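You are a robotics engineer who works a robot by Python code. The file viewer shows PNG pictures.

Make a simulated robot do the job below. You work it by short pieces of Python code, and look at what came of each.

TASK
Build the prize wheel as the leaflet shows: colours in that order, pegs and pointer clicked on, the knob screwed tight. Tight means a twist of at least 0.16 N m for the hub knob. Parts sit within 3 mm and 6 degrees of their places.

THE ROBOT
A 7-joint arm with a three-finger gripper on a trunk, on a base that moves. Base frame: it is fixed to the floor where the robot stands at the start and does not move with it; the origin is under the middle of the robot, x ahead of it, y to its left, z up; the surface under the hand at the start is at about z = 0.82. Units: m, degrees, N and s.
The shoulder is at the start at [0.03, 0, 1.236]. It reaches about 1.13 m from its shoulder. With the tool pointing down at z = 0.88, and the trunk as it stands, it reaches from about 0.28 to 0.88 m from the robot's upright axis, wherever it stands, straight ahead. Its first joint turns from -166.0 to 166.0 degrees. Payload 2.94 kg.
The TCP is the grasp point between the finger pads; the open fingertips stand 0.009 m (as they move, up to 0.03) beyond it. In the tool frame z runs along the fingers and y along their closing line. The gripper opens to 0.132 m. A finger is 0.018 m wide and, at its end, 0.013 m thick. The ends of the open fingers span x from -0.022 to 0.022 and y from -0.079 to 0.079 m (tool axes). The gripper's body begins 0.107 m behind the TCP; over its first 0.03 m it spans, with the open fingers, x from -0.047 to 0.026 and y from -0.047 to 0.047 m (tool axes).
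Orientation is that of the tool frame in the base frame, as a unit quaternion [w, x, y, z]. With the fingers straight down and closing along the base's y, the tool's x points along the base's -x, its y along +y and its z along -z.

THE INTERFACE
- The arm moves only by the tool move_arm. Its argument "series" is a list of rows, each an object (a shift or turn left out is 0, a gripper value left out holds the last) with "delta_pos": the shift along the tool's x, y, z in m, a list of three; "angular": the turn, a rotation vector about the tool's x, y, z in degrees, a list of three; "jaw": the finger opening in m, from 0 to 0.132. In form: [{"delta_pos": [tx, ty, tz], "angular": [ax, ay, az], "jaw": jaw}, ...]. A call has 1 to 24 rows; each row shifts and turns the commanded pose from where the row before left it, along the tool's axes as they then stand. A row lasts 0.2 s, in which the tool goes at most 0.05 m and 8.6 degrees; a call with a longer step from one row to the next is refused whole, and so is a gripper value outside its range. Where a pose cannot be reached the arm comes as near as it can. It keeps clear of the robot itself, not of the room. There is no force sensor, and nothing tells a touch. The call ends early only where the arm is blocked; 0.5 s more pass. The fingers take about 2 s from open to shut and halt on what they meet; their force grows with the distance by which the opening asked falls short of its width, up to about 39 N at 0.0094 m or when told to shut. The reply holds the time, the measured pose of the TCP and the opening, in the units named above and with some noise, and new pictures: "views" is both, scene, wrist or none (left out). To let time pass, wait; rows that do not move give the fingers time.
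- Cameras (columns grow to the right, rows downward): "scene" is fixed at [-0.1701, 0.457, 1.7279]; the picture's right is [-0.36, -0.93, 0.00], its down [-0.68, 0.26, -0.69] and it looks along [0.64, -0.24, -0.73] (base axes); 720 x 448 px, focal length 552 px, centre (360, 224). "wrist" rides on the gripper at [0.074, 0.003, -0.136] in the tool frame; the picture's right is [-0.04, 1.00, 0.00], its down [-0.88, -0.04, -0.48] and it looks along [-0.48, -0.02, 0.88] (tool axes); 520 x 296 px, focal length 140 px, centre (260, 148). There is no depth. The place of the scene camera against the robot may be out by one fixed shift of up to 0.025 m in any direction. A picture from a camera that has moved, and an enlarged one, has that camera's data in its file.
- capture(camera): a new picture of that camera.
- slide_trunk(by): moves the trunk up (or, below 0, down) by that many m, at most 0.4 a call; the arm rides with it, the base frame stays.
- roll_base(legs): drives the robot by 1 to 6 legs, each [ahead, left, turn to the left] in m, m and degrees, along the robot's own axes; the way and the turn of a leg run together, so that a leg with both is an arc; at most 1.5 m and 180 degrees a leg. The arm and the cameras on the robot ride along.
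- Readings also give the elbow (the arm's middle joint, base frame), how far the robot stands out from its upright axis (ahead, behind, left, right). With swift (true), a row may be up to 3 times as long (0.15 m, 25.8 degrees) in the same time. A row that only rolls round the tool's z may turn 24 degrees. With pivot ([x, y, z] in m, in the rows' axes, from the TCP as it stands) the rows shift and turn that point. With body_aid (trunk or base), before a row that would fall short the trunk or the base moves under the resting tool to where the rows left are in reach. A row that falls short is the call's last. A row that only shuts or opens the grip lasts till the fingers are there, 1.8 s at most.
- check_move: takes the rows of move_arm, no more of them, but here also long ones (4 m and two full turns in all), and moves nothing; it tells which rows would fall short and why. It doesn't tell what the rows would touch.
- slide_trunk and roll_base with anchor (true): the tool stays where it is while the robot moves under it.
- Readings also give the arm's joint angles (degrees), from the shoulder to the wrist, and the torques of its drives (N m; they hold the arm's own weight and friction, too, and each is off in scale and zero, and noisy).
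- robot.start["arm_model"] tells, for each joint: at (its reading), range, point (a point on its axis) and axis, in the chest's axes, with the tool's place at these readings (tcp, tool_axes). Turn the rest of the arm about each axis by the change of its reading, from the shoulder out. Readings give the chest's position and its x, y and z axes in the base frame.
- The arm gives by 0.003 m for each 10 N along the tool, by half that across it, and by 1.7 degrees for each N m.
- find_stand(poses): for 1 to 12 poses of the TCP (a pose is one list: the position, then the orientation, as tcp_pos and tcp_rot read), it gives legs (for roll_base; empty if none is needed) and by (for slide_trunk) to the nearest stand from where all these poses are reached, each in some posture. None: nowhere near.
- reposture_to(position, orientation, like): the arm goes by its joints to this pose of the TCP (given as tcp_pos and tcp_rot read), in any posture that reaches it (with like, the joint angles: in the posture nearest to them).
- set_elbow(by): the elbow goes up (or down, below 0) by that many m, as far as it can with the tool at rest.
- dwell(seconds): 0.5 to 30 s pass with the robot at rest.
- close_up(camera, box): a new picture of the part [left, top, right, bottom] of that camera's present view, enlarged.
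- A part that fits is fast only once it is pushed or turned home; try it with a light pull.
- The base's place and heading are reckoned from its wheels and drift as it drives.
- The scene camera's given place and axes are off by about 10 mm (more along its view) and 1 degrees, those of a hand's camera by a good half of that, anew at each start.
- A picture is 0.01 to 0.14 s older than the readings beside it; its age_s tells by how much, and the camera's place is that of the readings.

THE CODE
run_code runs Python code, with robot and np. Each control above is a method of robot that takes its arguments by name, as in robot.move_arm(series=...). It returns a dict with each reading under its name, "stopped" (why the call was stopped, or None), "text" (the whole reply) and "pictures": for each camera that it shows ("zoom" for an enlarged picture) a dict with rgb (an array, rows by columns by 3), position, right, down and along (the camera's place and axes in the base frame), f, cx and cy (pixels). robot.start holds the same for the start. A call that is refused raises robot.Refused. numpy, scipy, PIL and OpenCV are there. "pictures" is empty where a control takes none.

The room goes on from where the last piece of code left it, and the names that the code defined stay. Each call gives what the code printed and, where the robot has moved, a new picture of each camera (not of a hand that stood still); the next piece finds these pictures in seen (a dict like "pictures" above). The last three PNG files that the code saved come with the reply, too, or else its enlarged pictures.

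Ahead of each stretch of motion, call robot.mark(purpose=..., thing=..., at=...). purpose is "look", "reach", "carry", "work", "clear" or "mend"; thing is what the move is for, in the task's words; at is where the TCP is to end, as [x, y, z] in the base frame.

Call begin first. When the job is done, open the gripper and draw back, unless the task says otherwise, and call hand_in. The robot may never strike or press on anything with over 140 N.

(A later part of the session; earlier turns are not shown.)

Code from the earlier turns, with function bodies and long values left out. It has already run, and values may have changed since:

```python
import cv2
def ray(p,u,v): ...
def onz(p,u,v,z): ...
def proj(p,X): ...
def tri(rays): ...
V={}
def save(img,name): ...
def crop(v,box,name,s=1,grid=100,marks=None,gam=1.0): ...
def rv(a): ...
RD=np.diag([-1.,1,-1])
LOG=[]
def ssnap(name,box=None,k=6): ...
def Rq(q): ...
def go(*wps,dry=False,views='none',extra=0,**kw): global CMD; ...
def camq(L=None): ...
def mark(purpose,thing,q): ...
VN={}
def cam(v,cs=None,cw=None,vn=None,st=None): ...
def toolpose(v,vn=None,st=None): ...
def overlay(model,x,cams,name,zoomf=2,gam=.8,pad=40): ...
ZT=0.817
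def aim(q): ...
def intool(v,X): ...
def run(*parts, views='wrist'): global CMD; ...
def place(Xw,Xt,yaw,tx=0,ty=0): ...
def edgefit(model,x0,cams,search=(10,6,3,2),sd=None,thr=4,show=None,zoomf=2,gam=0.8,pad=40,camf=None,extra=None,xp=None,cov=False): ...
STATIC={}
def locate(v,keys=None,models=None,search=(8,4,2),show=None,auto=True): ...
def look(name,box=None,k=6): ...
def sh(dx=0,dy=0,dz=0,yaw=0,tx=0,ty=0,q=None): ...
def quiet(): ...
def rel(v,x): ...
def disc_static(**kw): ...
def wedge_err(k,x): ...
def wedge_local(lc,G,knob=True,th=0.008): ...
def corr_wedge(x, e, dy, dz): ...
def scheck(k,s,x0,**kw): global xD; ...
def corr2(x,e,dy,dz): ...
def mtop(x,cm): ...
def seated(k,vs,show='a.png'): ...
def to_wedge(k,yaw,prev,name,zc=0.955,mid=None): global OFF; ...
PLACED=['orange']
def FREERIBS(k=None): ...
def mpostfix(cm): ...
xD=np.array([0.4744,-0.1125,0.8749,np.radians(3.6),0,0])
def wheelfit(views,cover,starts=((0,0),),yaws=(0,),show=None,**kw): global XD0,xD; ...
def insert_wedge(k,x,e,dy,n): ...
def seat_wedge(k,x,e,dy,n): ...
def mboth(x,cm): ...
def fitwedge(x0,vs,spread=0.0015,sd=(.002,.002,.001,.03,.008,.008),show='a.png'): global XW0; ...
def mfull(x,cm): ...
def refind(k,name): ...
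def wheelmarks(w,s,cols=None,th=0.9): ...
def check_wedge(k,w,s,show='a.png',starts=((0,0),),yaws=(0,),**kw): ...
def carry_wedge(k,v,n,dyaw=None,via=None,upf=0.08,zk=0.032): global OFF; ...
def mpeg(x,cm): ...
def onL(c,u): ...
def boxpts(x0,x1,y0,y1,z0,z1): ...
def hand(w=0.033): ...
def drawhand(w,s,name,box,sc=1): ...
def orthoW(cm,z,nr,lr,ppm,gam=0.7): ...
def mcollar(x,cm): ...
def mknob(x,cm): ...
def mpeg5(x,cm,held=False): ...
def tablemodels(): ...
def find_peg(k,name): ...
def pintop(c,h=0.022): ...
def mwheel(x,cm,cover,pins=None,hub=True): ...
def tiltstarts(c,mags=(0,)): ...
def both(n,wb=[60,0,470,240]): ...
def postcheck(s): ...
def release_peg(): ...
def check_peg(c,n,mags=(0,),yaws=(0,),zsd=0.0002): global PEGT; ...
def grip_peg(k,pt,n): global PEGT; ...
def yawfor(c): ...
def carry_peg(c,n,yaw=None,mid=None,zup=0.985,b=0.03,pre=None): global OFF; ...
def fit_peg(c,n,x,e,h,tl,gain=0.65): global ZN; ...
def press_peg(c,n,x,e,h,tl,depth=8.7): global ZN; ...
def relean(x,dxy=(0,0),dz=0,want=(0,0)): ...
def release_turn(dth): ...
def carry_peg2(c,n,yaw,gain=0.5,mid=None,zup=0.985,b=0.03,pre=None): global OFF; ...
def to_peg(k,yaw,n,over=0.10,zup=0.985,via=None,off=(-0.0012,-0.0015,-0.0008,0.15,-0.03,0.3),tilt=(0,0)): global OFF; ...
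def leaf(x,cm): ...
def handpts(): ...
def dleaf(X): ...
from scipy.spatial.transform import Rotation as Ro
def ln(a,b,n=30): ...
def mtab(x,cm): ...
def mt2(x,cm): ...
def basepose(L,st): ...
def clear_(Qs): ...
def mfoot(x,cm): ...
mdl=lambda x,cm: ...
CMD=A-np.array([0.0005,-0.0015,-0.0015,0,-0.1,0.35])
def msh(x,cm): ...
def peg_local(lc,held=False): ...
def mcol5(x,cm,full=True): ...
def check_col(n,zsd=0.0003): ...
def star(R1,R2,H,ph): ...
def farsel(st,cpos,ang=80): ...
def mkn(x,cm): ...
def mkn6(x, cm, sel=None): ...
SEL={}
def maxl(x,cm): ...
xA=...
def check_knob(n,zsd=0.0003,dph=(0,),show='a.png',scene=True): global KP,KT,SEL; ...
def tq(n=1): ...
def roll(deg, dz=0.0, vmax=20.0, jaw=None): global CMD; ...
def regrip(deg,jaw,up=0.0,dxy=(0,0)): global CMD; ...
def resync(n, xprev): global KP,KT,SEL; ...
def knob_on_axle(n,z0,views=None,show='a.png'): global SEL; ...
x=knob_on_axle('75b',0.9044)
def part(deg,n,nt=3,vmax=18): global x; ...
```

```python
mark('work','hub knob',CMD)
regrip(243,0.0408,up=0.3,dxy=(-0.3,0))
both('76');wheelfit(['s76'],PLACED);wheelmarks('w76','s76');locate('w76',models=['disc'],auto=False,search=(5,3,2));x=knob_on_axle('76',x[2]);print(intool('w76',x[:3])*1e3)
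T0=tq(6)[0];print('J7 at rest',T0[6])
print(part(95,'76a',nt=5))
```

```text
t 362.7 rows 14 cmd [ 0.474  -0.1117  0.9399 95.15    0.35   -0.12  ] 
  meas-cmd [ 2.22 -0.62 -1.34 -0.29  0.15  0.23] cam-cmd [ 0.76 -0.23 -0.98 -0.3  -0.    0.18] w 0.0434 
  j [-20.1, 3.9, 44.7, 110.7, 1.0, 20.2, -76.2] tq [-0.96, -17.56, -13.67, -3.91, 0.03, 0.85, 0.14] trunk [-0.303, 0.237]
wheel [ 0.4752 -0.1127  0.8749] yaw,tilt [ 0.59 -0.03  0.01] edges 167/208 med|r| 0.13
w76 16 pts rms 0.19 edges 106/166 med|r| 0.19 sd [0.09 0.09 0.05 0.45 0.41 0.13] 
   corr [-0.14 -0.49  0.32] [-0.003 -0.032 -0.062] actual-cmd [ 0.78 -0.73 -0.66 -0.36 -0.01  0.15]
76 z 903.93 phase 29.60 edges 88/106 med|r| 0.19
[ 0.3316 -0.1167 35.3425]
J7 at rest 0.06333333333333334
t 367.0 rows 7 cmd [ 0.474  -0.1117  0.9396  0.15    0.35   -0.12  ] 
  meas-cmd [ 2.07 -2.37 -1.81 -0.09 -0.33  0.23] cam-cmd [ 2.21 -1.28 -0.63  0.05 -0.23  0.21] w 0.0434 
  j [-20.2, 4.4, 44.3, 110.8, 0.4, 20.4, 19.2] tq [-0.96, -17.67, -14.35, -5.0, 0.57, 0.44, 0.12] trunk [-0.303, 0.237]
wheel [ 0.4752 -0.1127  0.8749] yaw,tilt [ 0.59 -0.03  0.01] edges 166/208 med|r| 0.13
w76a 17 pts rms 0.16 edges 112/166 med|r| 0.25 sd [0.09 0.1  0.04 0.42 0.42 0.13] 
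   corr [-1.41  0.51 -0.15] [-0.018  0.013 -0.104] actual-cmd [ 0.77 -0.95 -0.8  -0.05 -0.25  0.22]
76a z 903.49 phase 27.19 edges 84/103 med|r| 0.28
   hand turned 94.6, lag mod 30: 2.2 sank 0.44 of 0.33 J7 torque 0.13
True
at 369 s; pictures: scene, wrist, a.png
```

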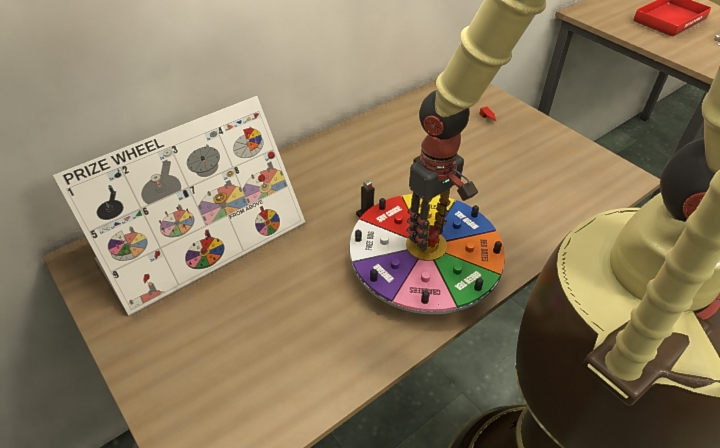

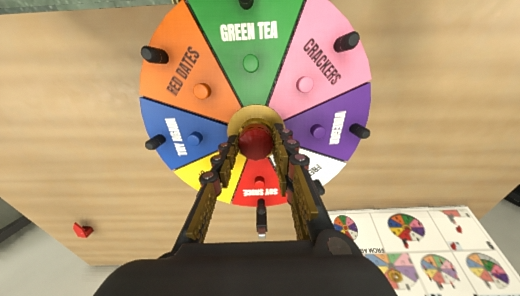

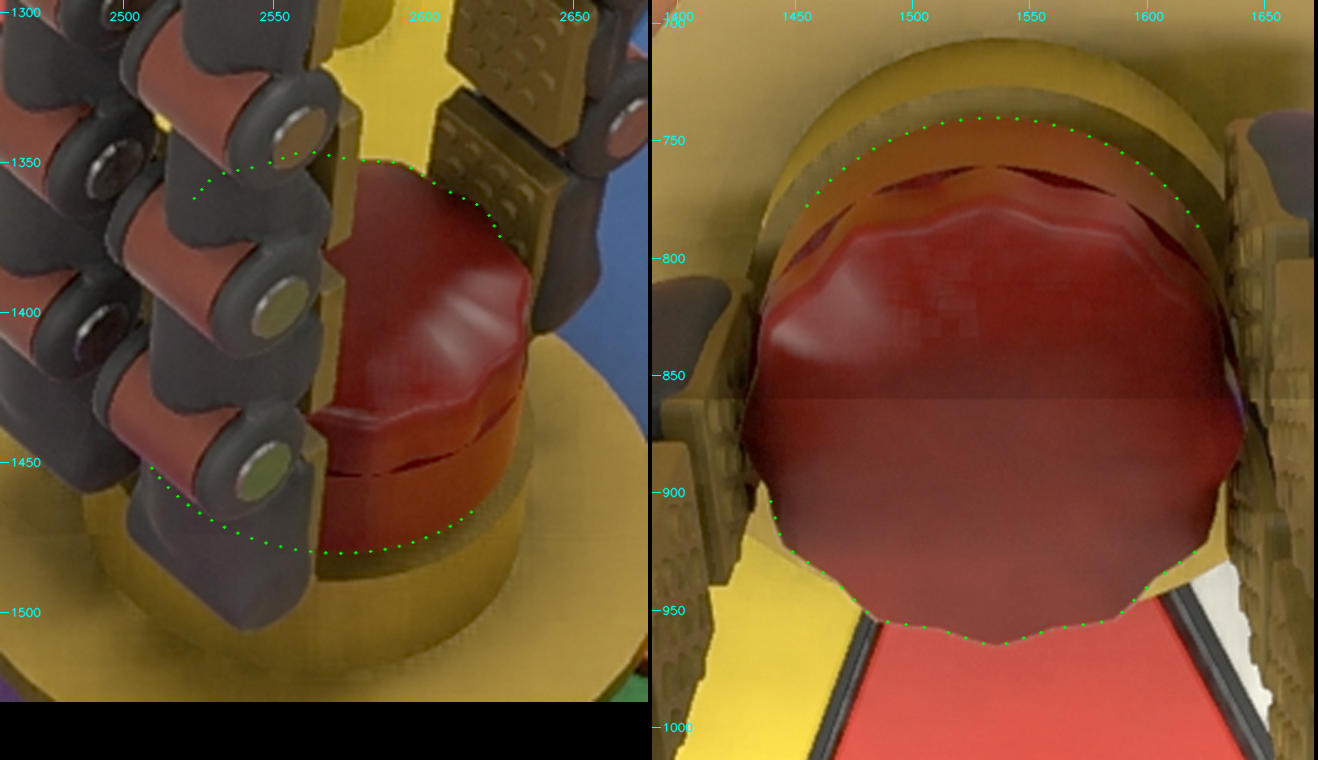

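```python
print(part(14,'76b',nt=6))
```

```text
t 370.0 rows 3 cmd [  0.474   -0.1117   0.9396 -13.85     0.35    -0.12  ] 
  meas-cmd [ 1.75 -1.74 -1.46 -0.25 -0.32  0.23] cam-cmd [ 0.9  -1.46 -0.93 -0.01 -0.32  0.25] w 0.0427 
  j [-20.2, 4.5, 44.3, 110.8, 0.2, 20.3, 33.5] tq [0.18, -17.3, -14.43, -5.07, 0.24, 0.07, 0.28] trunk [-0.303, 0.237]
wheel [ 0.4752 -0.1126  0.8749] yaw,tilt [ 0.59 -0.03  0.01] edges 167/208 med|r| 0.13
w76b 18 pts rms 0.16 edges 126/166 med|r| 0.28 sd [0.08 0.09 0.04 0.4  0.41 0.13] 
   corr [-0.91  0.98 -0.22] [-0.012  0.025 -0.159] actual-cmd [-0.13 -0.7  -1.18 -0.17 -0.33  0.27]
76b z 903.51 phase 24.66 edges 90/106 med|r| 0.21
   hand turned 14.1, lag mod 30: 11.5 sank -0.02 of 0.05 J7 torque 0.19
False
at 373 s; pictures: scene, wrist, a.png
```

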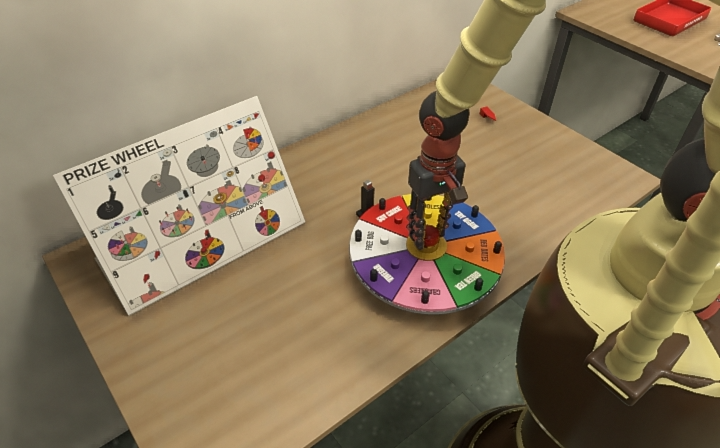

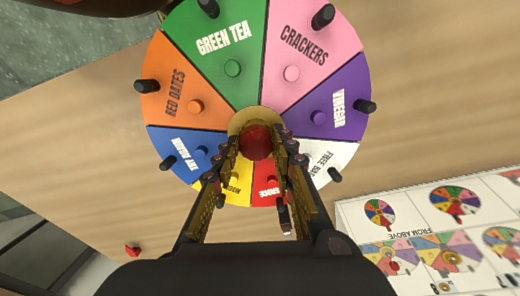

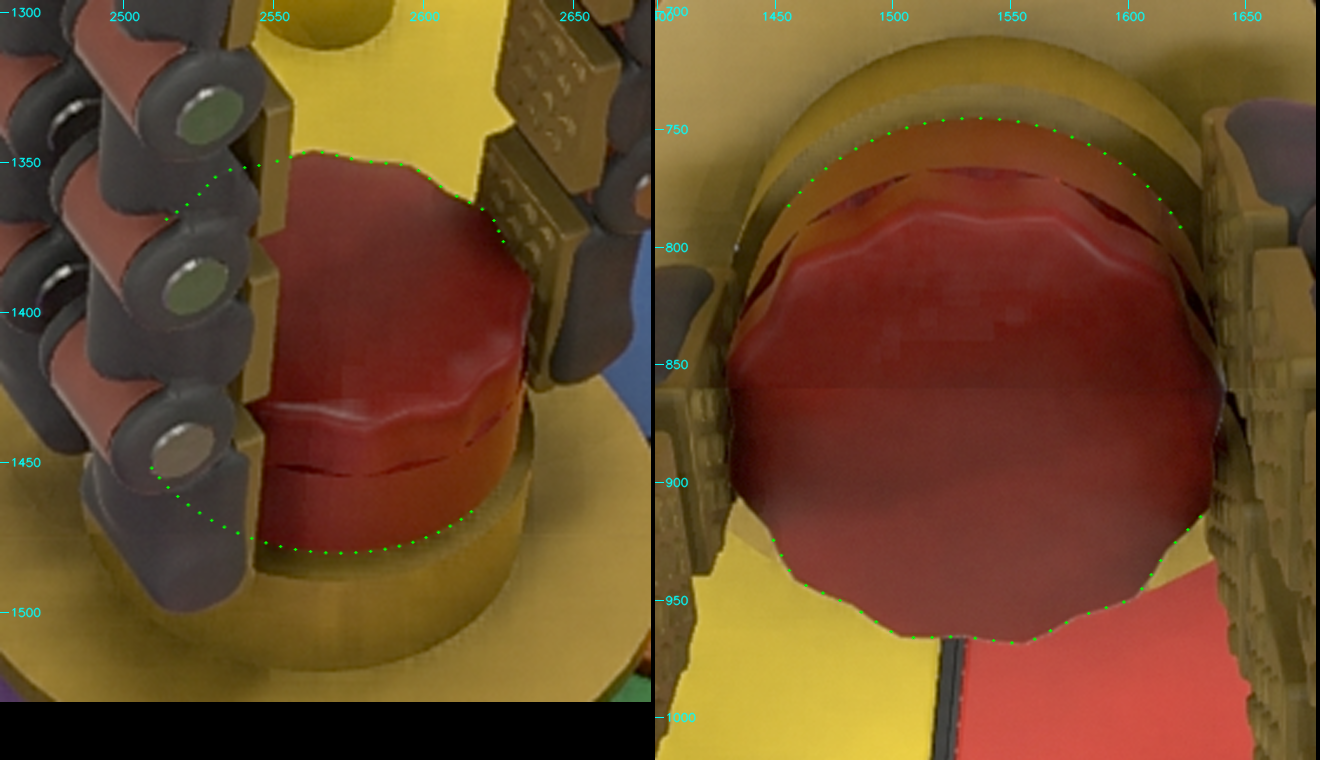

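```python
J7=[L['joint torques'][6] for L in LOG if 'joint torques' in L and L['time']<365];print('zero',np.mean(J7),np.std(J7),len(J7))
mark('work','hub knob',CMD)
run(0.0375)
print(part(7,'76c',nt=8))
```

```text
zero 0.03481707317073171 0.0773294548445521 164
t 373.3 rows 1 cmd [  0.474   -0.1117   0.9396 -13.85     0.35    -0.12  ] 
  meas-cmd [ 1.75 -1.74 -1.46 -0.25 -0.54  0.29] cam-cmd [ 1.46 -1.4  -0.68 -0.1  -0.33  0.29] w 0.0427 
  j [-20.4, 4.6, 44.2, 110.7, -0.2, 20.4, 34.1] tq [-1.55, -18.25, -14.85, -5.46, 0.29, 0.02, 0.14] trunk [-0.303, 0.237]
t 374.1 rows 2 cmd [  0.474   -0.1117   0.9395 -20.85     0.35    -0.12  ] 
  meas-cmd [ 1.75 -1.74 -1.44  0.33 -0.42  0.27] cam-cmd [ 2.49 -0.06 -2.6   0.44 -0.33  0.17] w 0.0427 
  j [-20.3, 4.5, 44.3, 110.8, 0.1, 20.3, 40.2] tq [-1.3, -17.46, -13.95, -4.39, 0.32, 0.33, 0.3] trunk [-0.303, 0.237]
wheel [ 0.4752 -0.1126  0.8749] yaw,tilt [ 0.59 -0.03  0.01] edges 163/208 med|r| 0.12
w76c 18 pts rms 0.16 edges 126/166 med|r| 0.24 sd [0.09 0.08 0.04 0.38 0.42 0.12] 
   corr [-2.4  -0.32  1.5 ] [-0.027  0.077 -0.095] actual-cmd [-0.14 -0.56 -1.18  0.35 -0.36  0.24]
76c z 903.51 phase 18.14 edges 92/103 med|r| 0.20
   hand turned 6.5, lag mod 30: -0.1 sank -0.00 of 0.02 J7 torque 0.32
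False
at 378 s; pictures: scene, wrist, a.png
```

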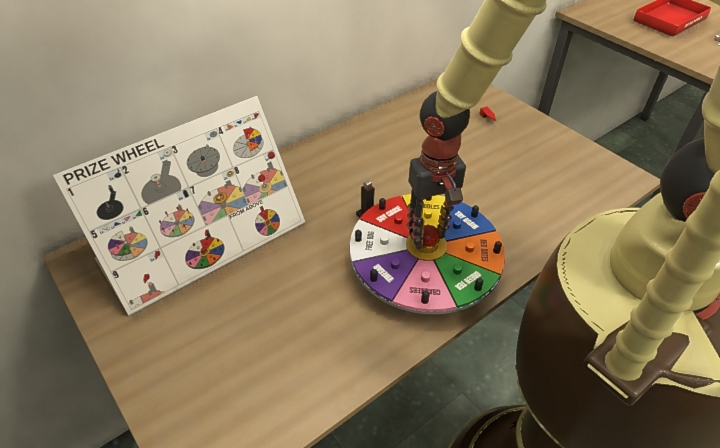

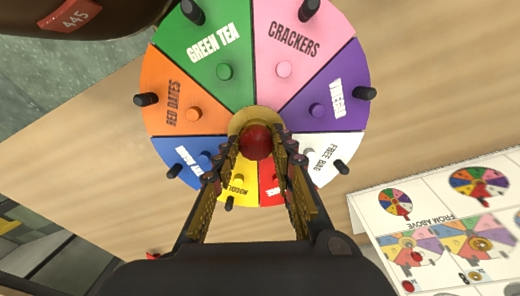

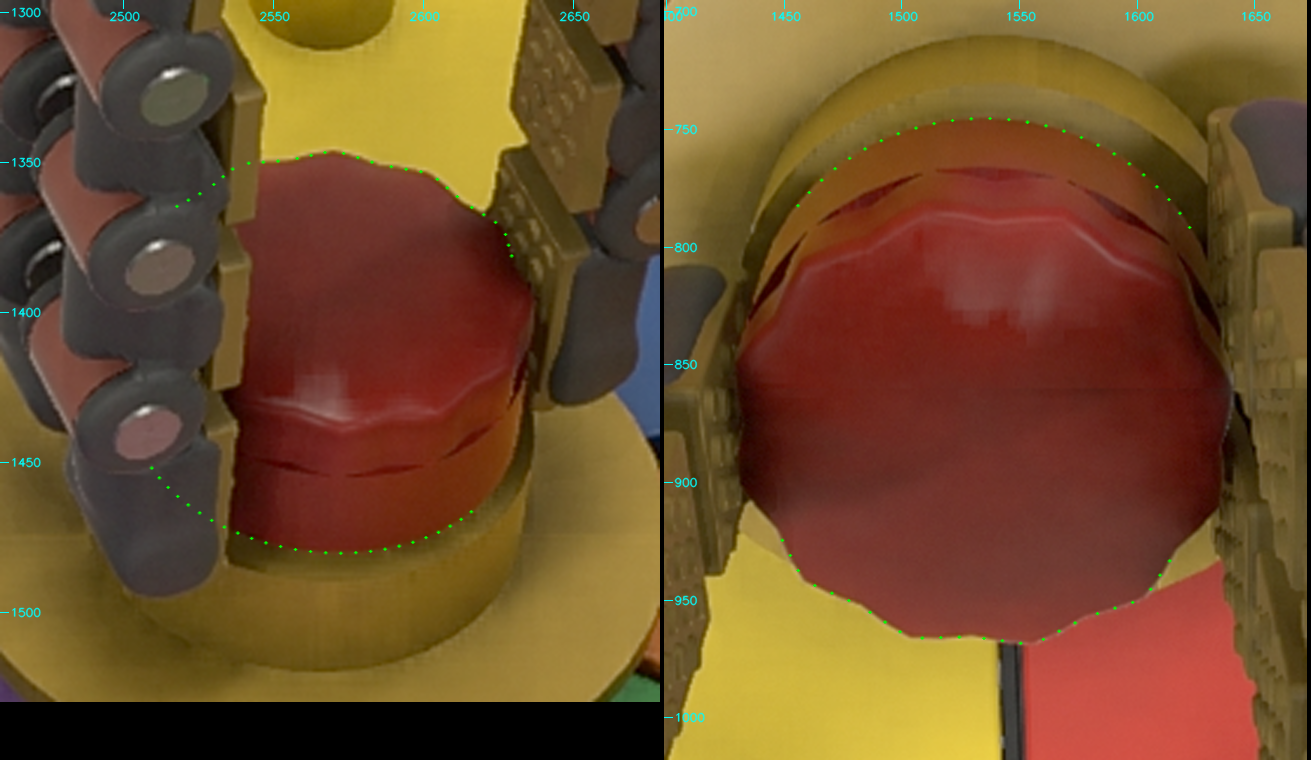

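```python
ssnap('sp',[465,92,510,137]);Pc=np.array([0.78,-0.63,0.83]);ims=[]
c=[]
for v in V:
    if V[v]['cam']=='scene' or v=='w62': continue
    cm=cam(v);d=(Pc-cm['position'])@cm['along']
    if d<0.05: continue
    u=proj(cm,Pc);H,W=cm['rgb'].shape[:2];rad=cm['f']*0.045/d
    if rad<u[0]<W-rad and rad<u[1]<H-rad:
        px=cm['rgb'][int(u[1]),int(u[0])].astype(int)
        if px[0]>px[1]*1.8 and px[0]>40: c.append((cm['f']/np.linalg.norm(Pc-cm['position']),v,(cm['position']-Pc).round(2)))
c.sort(key=lambda a:-a[0]);print(c[:14])
for v in ['sp']+[a[1] for a in c[:7]]:
    cm=cam(v);u=proj(cm,Pc);rad=cm['f']*0.045/((Pc-cm['position'])@cm['along'])
    im=crop(cm,[u[0]-rad,u[1]-rad,u[0]+rad,u[1]+rad],None,240/rad,grid=50,gam=.7);im=cv2.resize(im,(480,480));cv2.putText(im,v,(200,470),0,.8,(255,255,255),2);ims.append(im)
while len(ims)<8: ims.append(ims[0]*0)
save(np.vstack([np.hstack(ims[:4]),np.hstack(ims[4:])]),'a.png');quiet()
```

```text
[(np.float64(4263.466818542798), 'w25', array([-0.08,  0.07,  0.16])), (np.float64(2589.9944836456452), 'w38', array([-0.2 ,  0.2 ,  0.16])), (np.float64(1491.4185586464685), 'w1', array([-0.29,  0.24,  0.42])), (np.float64(1223.694454363237), 'w4', array([-0.38,  0.51,  0.26])), (np.float64(1211.4459003393072), 'w76a', array([-0.38,  0.53,  0.24])), (np.float64(1192.2279513099395), 'w9', array([-0.38,  0.52,  0.28])), (np.float64(1152.696165395679), 'w0', array([-0.41,  0.43,  0.42]))]
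at 378 s; pictures: a.png
```

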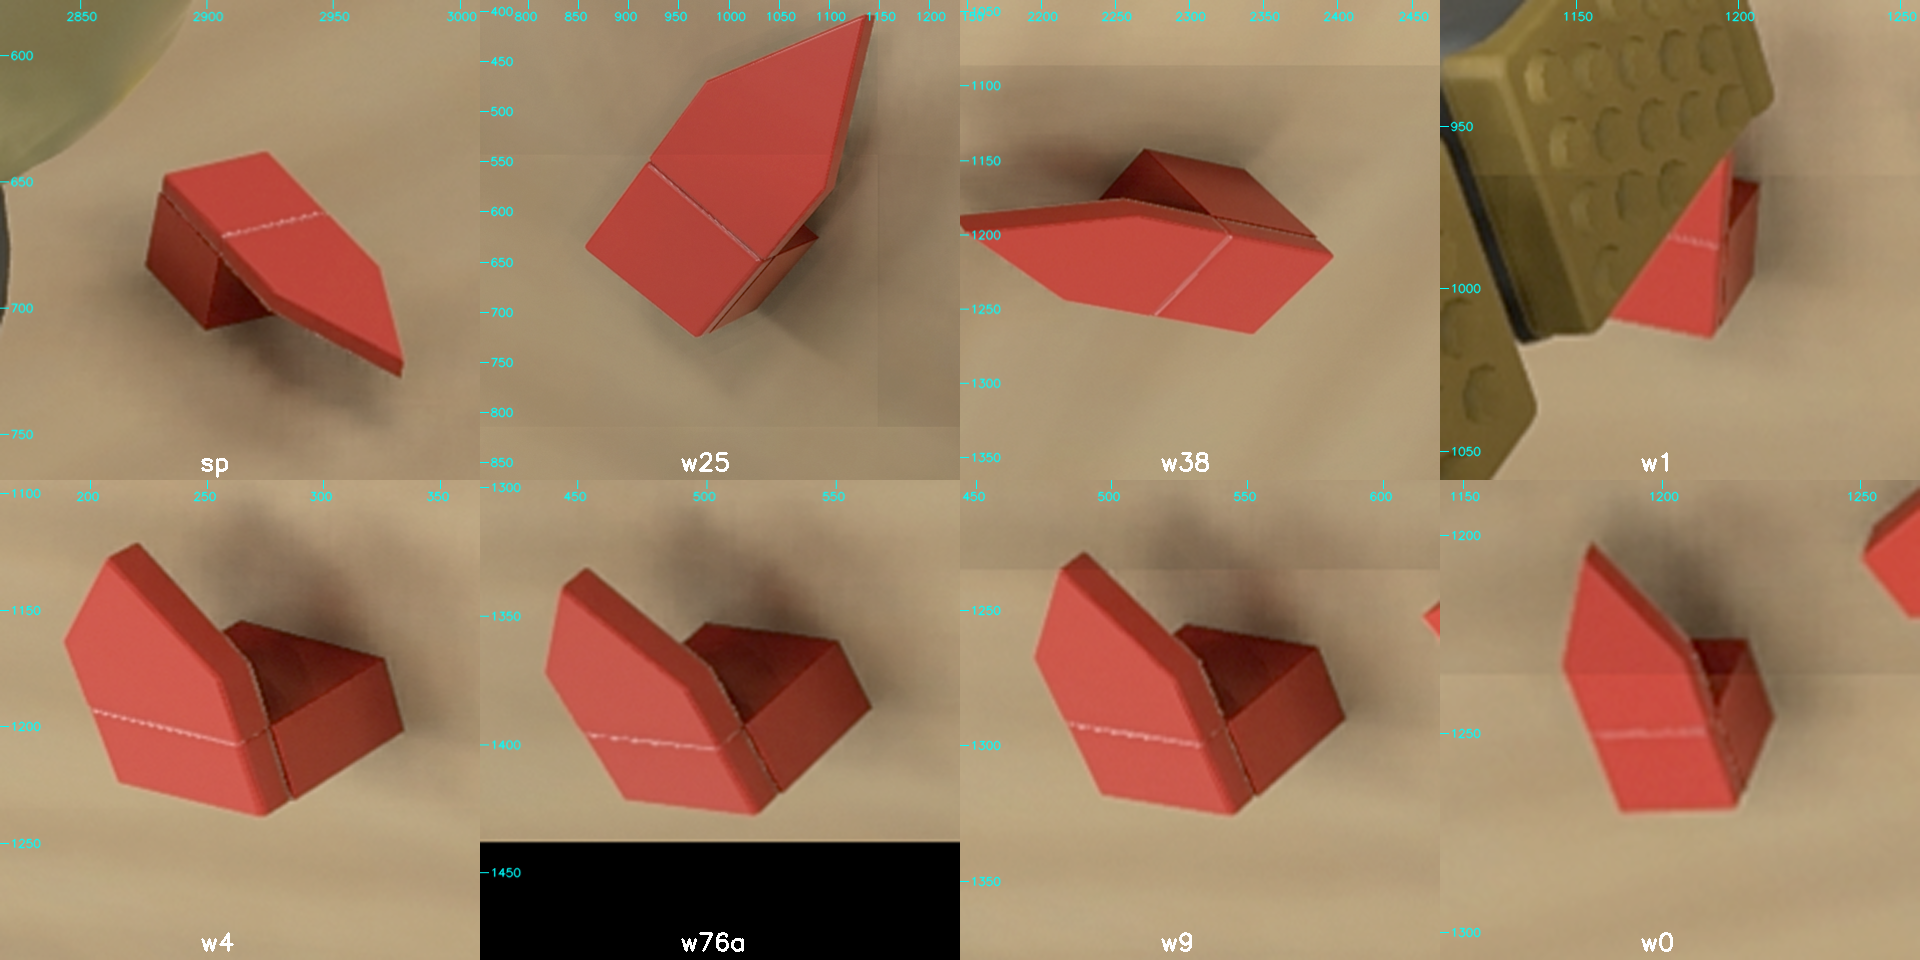

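```python
cs=cam('sp');cw=cam('w25')
prs=[((2883.5,647.6),(969,725)),((2923.2,638.2),(857,635)),((2968.1,683.5),(978,470)),((2977.6,720.9),(1134,404)),((2926.8,694.9),(1096,576))]
P=[tri([(cs['position'],ray(cs,*a)),(cw['position'],ray(cw,*b))]) if np.shape(ray(cs,1,1))==(3,) else tri([ray(cs,*a),ray(cw,*b)]) for a,b in prs]
for p_ in P: print(p_)
print(onz(cs,2876,682.7,ZT),onz(cs,2899.6,708.3,ZT))
```

```text
(array([ 0.7966, -0.6257,  0.8375]), [np.float64(1.860065517705362e-05), np.float64(1.86006551772092e-05)])
(array([ 0.7906, -0.647 ,  0.8371]), [np.float64(0.00028520206872558444), np.float64(0.0002852020687256367)])
(array([ 0.7513, -0.6346,  0.838 ]), [np.float64(0.0002011312358069139), np.float64(0.00020113123580684707)])
(array([ 0.7286, -0.6161,  0.8375]), [np.float64(0.0001753134684342459), np.float64(0.00017531346843414645)])
(array([ 0.7577, -0.6136,  0.837 ]), [np.float64(0.0001020572856364346), np.float64(0.00010205728563662122)])
[ 0.7976 -0.6263  0.817 ] [ 0.7761 -0.6195  0.817 ]
at 378 s; pictures: none, as the robot has not moved
```

```python
def ptr_edges(lc,a,hb,ht,xs,xt_,tipw=0.0003):
    # local: blade along -x, socket bottom at z=0. Returns visible straight edges
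    p=np.asarray(lc['position']);top=np.array([[a,a,ht],[a,-a,ht],[-xs,-a,ht],[-xt_,0,ht],[-xs,a,ht]]);out=[]
    def seg(u,v,n): u=np.array(u);v=np.array(v);return np.linspace(u+(v-u)*0.1,v-(v-u)*0.1,n)
    for k in range(5):
        u,v=top[k],top[(k+1)%5];d=v-u;nrm_=np.array([-d[1],d[0],0]);
        if nrm_@(u-[-0.01,0,ht])<0: nrm_=-nrm_
        facing=nrm_@(p-u)>0
        if not facing: out.append(seg(u,v,10))
        elif k in(2,3): out.append(seg(u-[0,0,ht-hb],v-[0,0,ht-hb],10))
    def hidden(X):
        t=(ht-0.002-X[:,2])/(p[2]-X[:,2]);Y=X+t[:,None]*(p-X)
        w=np.where(Y[:,0]>-xs,a,a*(xt_+Y[:,0])/(xt_-xs))+0.003
        return (Y[:,0]<-a)&(Y[:,0]>-xt_-0.003)&(np.abs(Y[:,1])<w)
    sqr=np.array([[a,a,0],[a,-a,0],[-a,-a,0],[-a,a,0]]);fc=[]
    for k in range(4):
        u,v=sqr[k],sqr[(k+1)%4];m=(u+v)/2;fc.append(m@(p-m)>0)
    for k in range(4):
        u,v=sqr[k],sqr[(k+1)%4]
        if fc[k]: out.append(seg(u,v,10))
        if fc[k]!=fc[k-1] and u[0]>0: out.append(seg(u,u+[0,0,hb],8))
    return out,hidden
PSEL={}
def mptr(x,cm,shape=None):
    R=rv([x[3],x[4],0])@rv([0,0,x[5]]);o=np.array(x[:3]);sp_=PSH if shape is None else shape
    key=id(cm['rgb'])
    if key not in PSEL:
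        lc=dict(position=R.T@(cm['position']-o));E,hid=ptr_edges(lc,*sp_);PSEL[key]=(lc,[(~hid(e) | (e[:,2]>0.015)) for e in E])
    lc,M=PSEL[key];E,_=ptr_edges(lc,*sp_)
    return [e[m]@R.T+o for e,m in zip(E,M) if m.sum()>=3]
PSH=[0.011,0.0165,0.0205,0.030,0.0565]
vs=['sp','w25','w38','w4','w76a']
y,i=edgefit(lambda y,cm:mptr([y[0],y[1],ZT,0,0,y[2]],cm,y[3:]),[0.783,-0.633,np.radians(-17),*PSH],vs[:3],search=(8,4,2),sd=[.003,.003,.1,.001,.001,.001,.003,.003],show='a.png',zoomf=3,pad=25);print(y*1e3,np.degrees(y[2]),i)
PSH=list(y[3:]);xP=np.array([y[0],y[1],ZT,0,0,y[2]])
ims=[]
for v in('w67','w68','w70b','w51','w72c','s71'):
    cm=cam(v);X=np.array([0.6695,-0.112,0.912]);u=proj(cm,X);rad=cm['f']*0.024/((X-cm['position'])@cm['along'])
    im=crop(cm,[u[0]-rad,u[1]-rad,u[0]+rad,u[1]+rad],None,280/rad,grid=50,gam=.6);ims.append(cv2.resize(im,(560,560)))
save(np.vstack([np.hstack(ims[:3]),np.hstack(ims[3:])]),'b.png')
```

```text
[ 782.9269 -633.0551 -302.478    11.2754   17.1678   20.3829   29.9648   57.6808] -17.330710428753708 edges 167/188 med|r| 0.36
at 378 s; pictures: a.png, b.png
```

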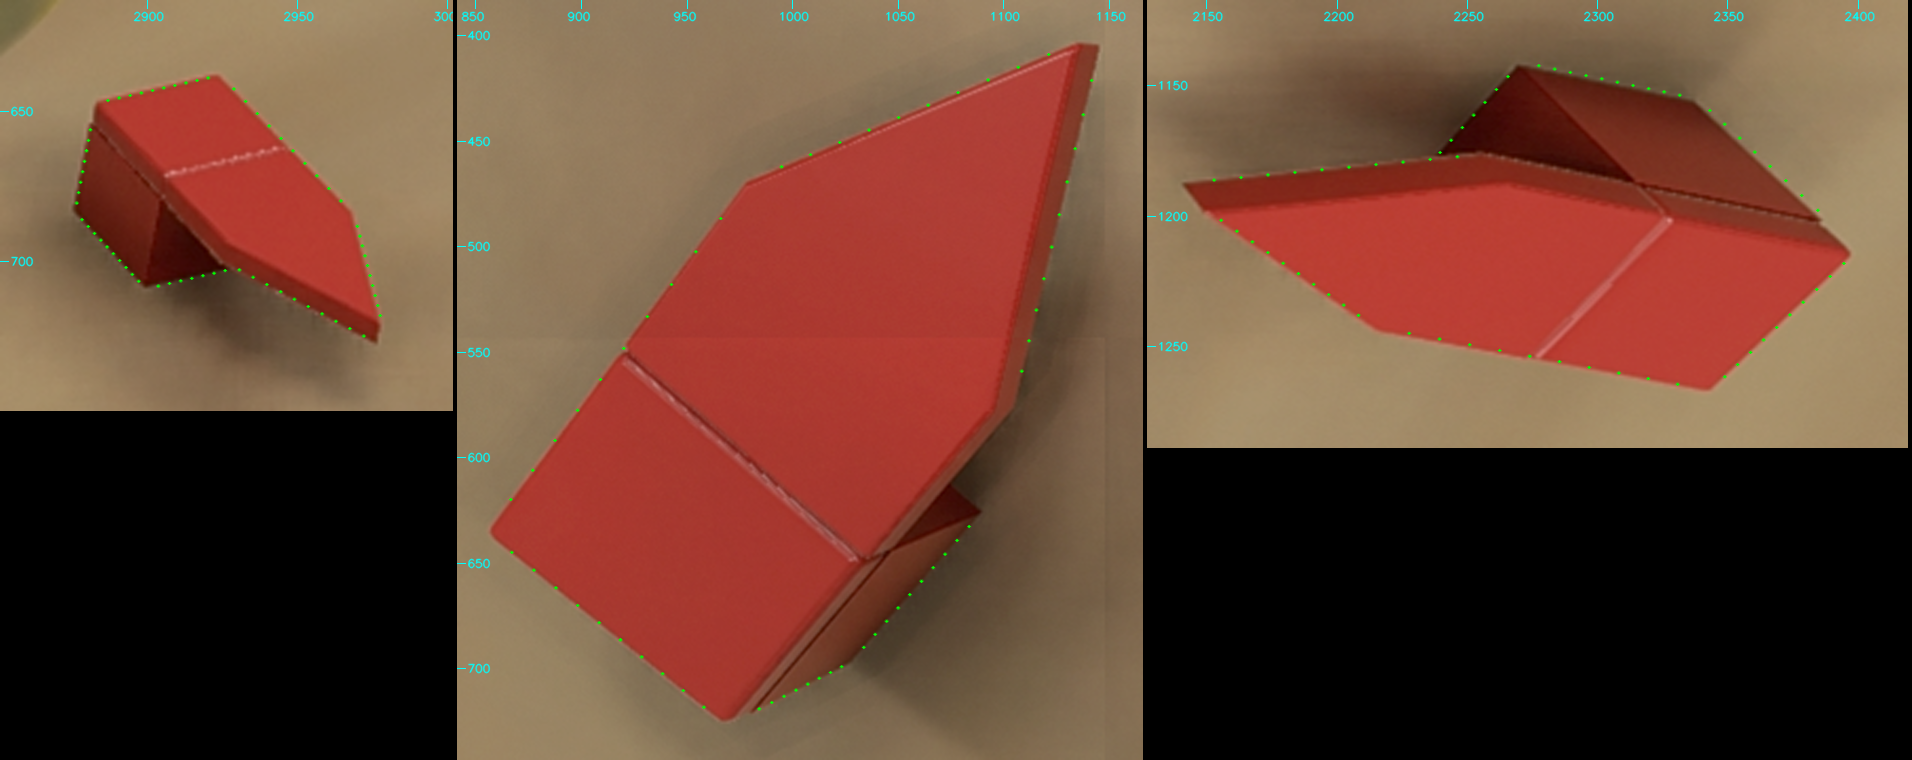

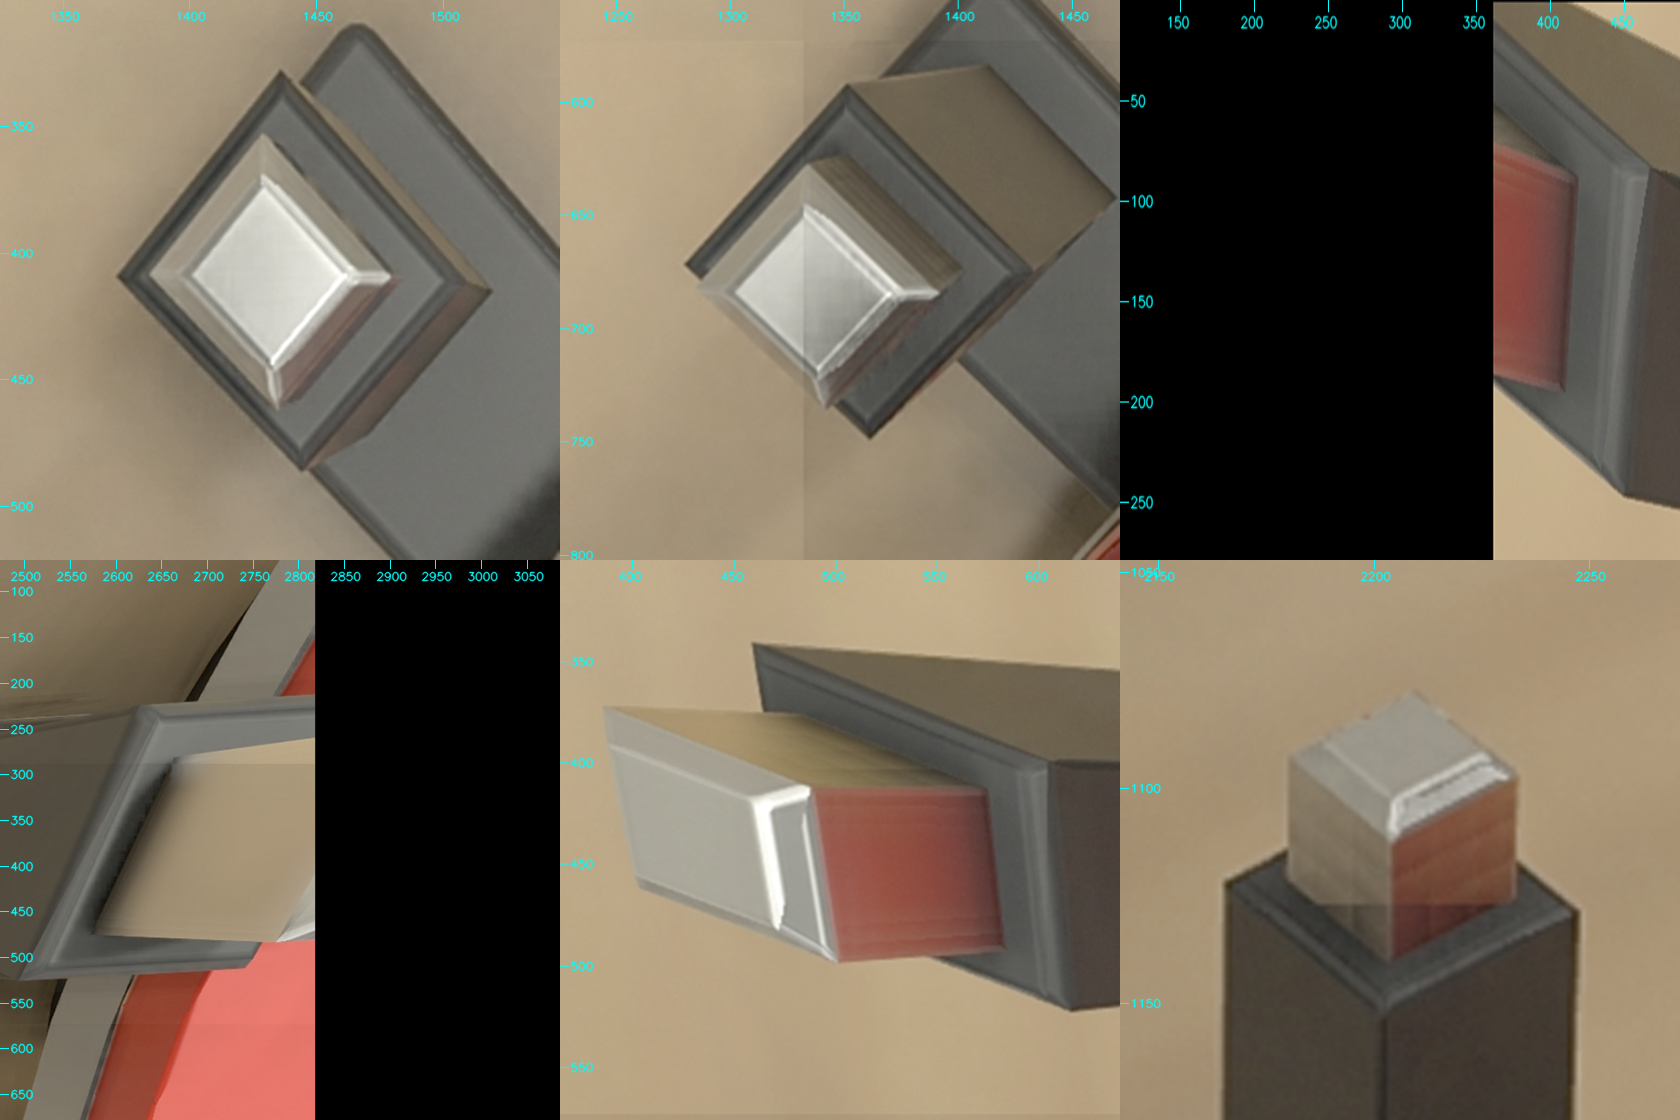

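```python
def mpost(x,cm):
    # x: cx, cy, yaw, post half width, post top z, stub half width, stub shoulder z
    R=rv([0,0,x[2]]);o=np.array([x[0],x[1],0]);p=cm['position']-[0.6695,-0.112,0];out=[]
    def seg(u,v,n): u=np.array(u,float);v=np.array(v,float);return np.linspace(u+(v-u)*0.12,v-(v-u)*0.12,n)
    S=np.array([[1,1,0],[1,-1,0],[-1,-1,0],[-1,1,0]],float);Z=np.array([0,0,1.])
    fc=[((S[k]+S[(k+1)%4])/2)@p>0.012 for k in range(4)];steep=np.hypot(*p[:2])<0.25*(p[2]-0.91)
    for k in range(4):
        u,v=S[k],S[(k+1)%4]
        if fc[k] or steep: out.append(seg(u*x[3]+Z*x[4],v*x[3]+Z*x[4],10))
        if fc[k] or steep: out.append(seg(u*x[5]+Z*x[6],v*x[5]+Z*x[6],8))
        if fc[k] and not steep: out.append(seg(u*x[5]+Z*(x[4]+0.0005),v*x[5]+Z*(x[4]+0.0005),8))
        if (fc[k] or fc[k-1]) and not steep:
            out.append(seg(u*x[5]+Z*x[4],u*x[5]+Z*x[6],8));out.append(seg(u*x[3]+Z*(x[4]-0.03),u*x[3]+Z*x[4],10))
    return [e@R.T+o for e in out]
xS,i=edgefit(mpost,[0.6695,-0.112,0.005,0.011,0.906,0.007,0.9205],['w67','w68','w72c','s71'],search=(5,3,2),sd=[.002,.002,.05,.0005,.002,.0005,.002],zoomf=3,pad=15,gam=.6);print(xS*1e3,np.degrees(xS[2]),i)
overlay(mpost,xS,['w67','w68','s71'],'a.png',3.5,.6,15)
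for vs in (['w67','s71'],['w68','s71'],['w72c','s71'],['s71'],['w67']):
    y,i=edgefit(mpost,xS,vs,search=(3,2),sd=[.002,.002,.05,1e-5,1e-5,1e-5,1e-5]);print(vs,y[:2]*1e3,np.degrees(y[2]).round(2),i)
```

```text
[ 669.6427 -112.3432    2.8195   10.9232  906.1639    6.9937  921.1096] 0.1615440989896448 edges 358/390 med|r| 0.39
['w67', 's71'] [ 669.6075 -112.3591] 0.06 edges 172/178 med|r| 0.29
['w68', 's71'] [ 669.7164 -112.3483] -0.39 edges 193/212 med|r| 0.28
['w72c', 's71'] [ 669.6896 -112.2537] 0.38 edges 198/212 med|r| 0.31
['s71'] [ 669.6544 -112.2249] -0.49 edges 105/106 med|r| 0.21
['w67'] [ 669.569  -112.3963] 0.21 edges 69/72 med|r| 0.10
at 378 s; pictures: a.png
```

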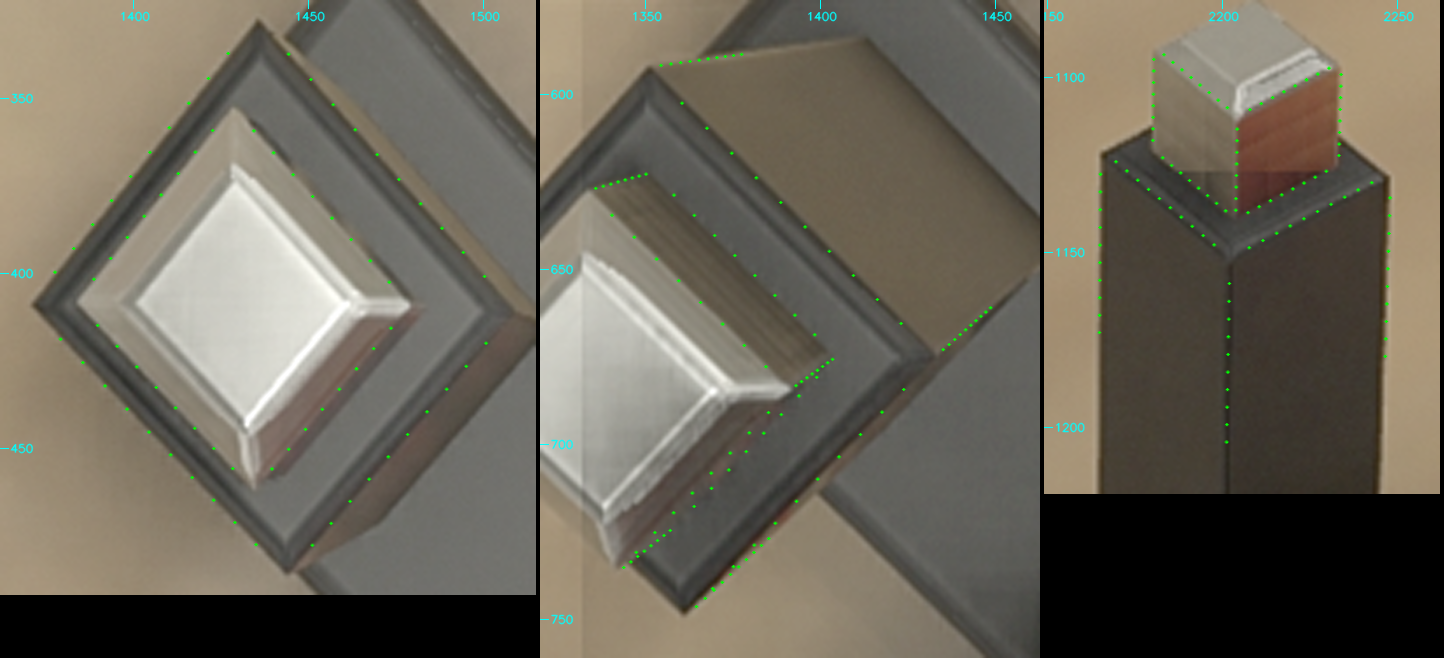

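```python
mark('clear','hub knob',sh(0,0,50))
run(0.055)
OFF=np.array([-0.0003,-0.0012,-0.0018,0.0,-0.25,0.3])
qP=place(xP[:3],[0,0.0004,0.0375],np.degrees(xP[5]))
up=CMD.copy();up[2]=0.99
wp=[dict(q=up,v=0.15,b=0.02),dict(q=aim(qP+[0,0,0.115,0,0,0]),b=0.04,jaw=0.04),dict(q=aim(qP),v=0.12)]
Qs=go(*wp,dry=True)
mark('reach','pointer',qP)
run(wp)
look('w77',[100,0,420,240]);ssnap('s77',[335,80,520,320]);wheelfit(['s77'],PLACED,yaws=(-3,0,3))
xKn=knob_on_axle('77',0.9035,views=['s77'],show='b.png')
STATIC.pop('knob',None);PSEL={};STATIC['ptr']=lambda cm:mptr(xP,cm)
locate('w77',models=['ptr'],auto=True,search=(14,7,3,2),show='a.png');pt=intool('w77',xP[:3]);print(pt*1e3)
```

```text
t 378.6 rows 1 cmd [  0.474   -0.1117   0.9395 -20.85     0.35    -0.12  ] 
  meas-cmd [ 0.58 -2.1  -2.54 -0.24 -0.35  0.12] cam-cmd [ 0.93 -1.61 -1.32 -0.22 -0.31  0.09] w 0.0554 
  j [-20.2, 4.5, 44.4, 110.9, 0.2, 20.1, 40.6] tq [-0.5, -17.41, -16.5, -6.1, -0.09, 0.12, 0.06] trunk [-0.303, 0.237]
21 rows: every row is in reach
t 384.0 rows 21 cmd [  0.7831  -0.6322   0.8563 -17.3307   0.25    -0.3   ] 
  meas-cmd [-1.91 -1.26  1.1  -0.32 -0.03  0.23] cam-cmd [-2.57 -0.75  1.59 -0.32 -0.02  0.22] w 0.0396 
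  j [29.1, 60.7, 19.3, 47.4, 0.3, 52.2, -12.1] tq [-0.4, -38.32, -22.32, -11.54, 0.03, 0.1, 0.01] trunk [-0.303, 0.237]
wheel [ 0.4752 -0.1126  0.8749] yaw,tilt [ 0.58 -0.02  0.02] edges 178/208 med|r| 0.12
77 z 903.53 phase 18.07 edges 53/53 med|r| 0.11
w77 0 pts rms 0.00 edges 41/50 med|r| 0.39 sd [0.26 0.21 0.37 1.18 1.18 1.11] 
   corr [-3.55  0.97  0.85] [ 0.009  0.021 -0.045] actual-cmd [-6.19  0.18  2.41 -0.36 -0.01  0.24]
[-6.0416  0.6964 41.7129]
at 384 s; pictures: scene, wrist, b.png, a.png
```

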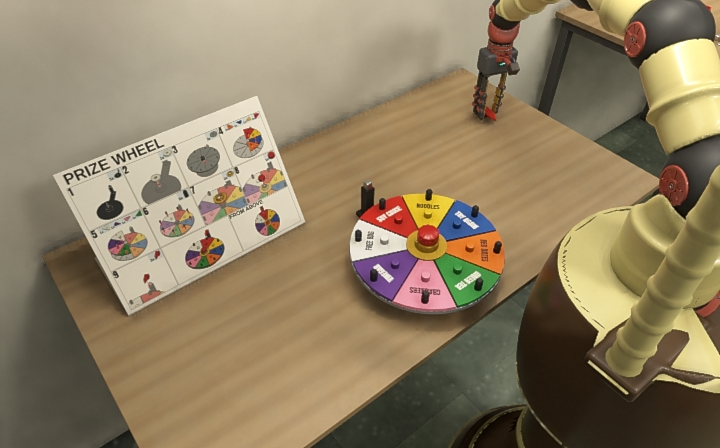

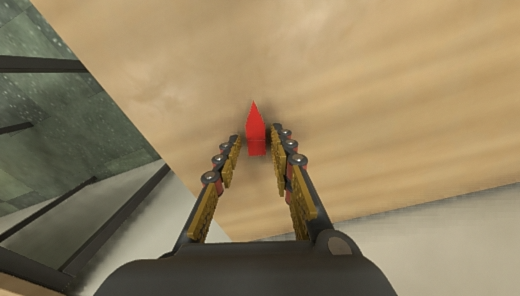

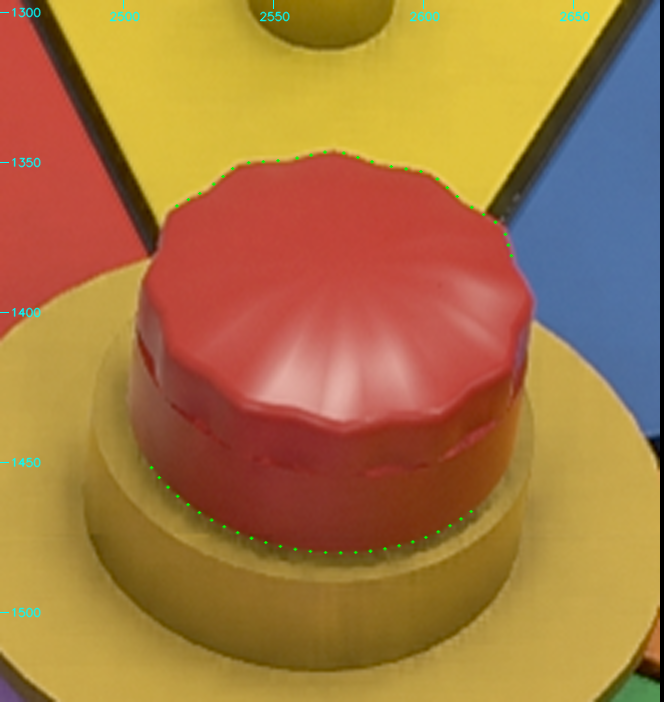

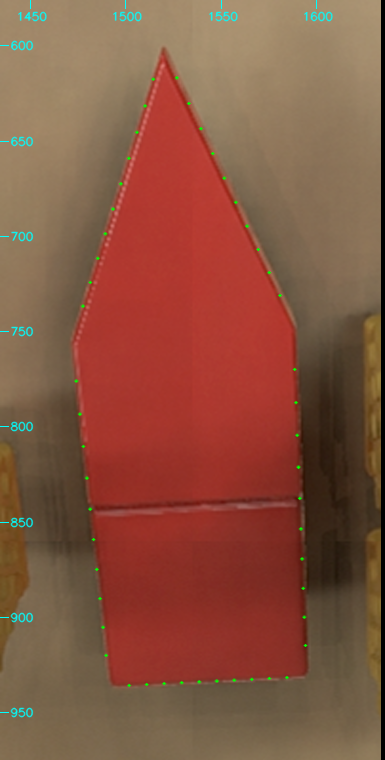

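```python
d=np.array([-0.0055,0.0002,0.0060])
g=CMD.copy();g[:3]+=Rq(CMD)@d;g[3]+=0.3
mark('reach','pointer',g)
run([dict(q=g,jaw=0.031,v=0.03)],0.011)
look('w77g',[180,60,340,210]);ssnap('s77g',[465,92,510,137]);STATIC.pop('ptr',None)
VN['w77g']=VN['w77'].copy();o,R=toolpose('w77g');PSEL={}
def mblade(x,cm,sp_=None):
    a,ws,xs,xt_,ht=BSH if sp_ is None else sp_
    R=rv([x[3],x[4],0])@rv([0,0,x[5]]);o=np.array(x[:3])
    top=np.array([[a,a,ht],[a,-a,ht],[-a,-a,ht],[-xs,-ws,ht],[-xt_,0,ht-0.001],[-xs,ws,ht],[-a,a,ht]])
    def seg(u,v,n): return np.linspace(u+(v-u)*0.1,v-(v-u)*0.1,n)
    return [seg(top[k],top[(k+1)%7],n)@R.T+o for k,n in((0,14),(2,8),(3,14),(4,14),(5,8))]
BSH=[0.0112,0.0113,0.030,0.0577,0.0204]
y,i=edgefit(lambda y,cm:mblade(xP,cm,y),BSH,['w77'],search=(4,2),sd=[.0003,.001,.001,.002,1e-5]);print(y*1e3,i);BSH=list(y)
x,i=edgefit(mblade,xP,['w77g'],search=(10,5,2),sd=[.003,.003,.001,.003,.003,.05],show='a.png',zoomf=3)
Rp=rv([x[3],x[4],0])@rv([0,0,x[5]]);PTT=(R.T@(x[:3]-o),R.T@Rp)
print(x-xP,i,'in tool',(PTT[0]*1e3).round(2),np.degrees(Ro.from_matrix(PTT[1]@RD).as_rotvec()).round(2))
crop('s77g',[2790,552,3060,822],'b.png',3,gam=.7)
```

```text
t 385.4 rows 3 cmd [  0.7884  -0.6337   0.8503 -17.0307   0.25    -0.3   ] 
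  meas-cmd [-1.81 -0.87  1.08 -0.17 -0.18  0.16] cam-cmd [-1.53 -0.53  1.16 -0.05 -0.13  0.03] w 0.0226 
  j [29.0, 62.3, 18.6, 46.0, 0.3, 52.6, -12.5] tq [-0.02, -39.03, -22.54, -11.93, 0.03, -0.05, -0.01] trunk [-0.303, 0.237]
[11.2689 11.4929 30.0059 58.1023 20.3996] edges 55/58 med|r| 0.25
[ 0.001  -0.0005 -0.0004 -0.0002  0.      0.0049] edges 53/58 med|r| 0.17 in tool [-0.54 -0.27 35.72] [ 0.21  0.2  -0.08]
at 385 s; pictures: scene, wrist, a.png, b.png
```

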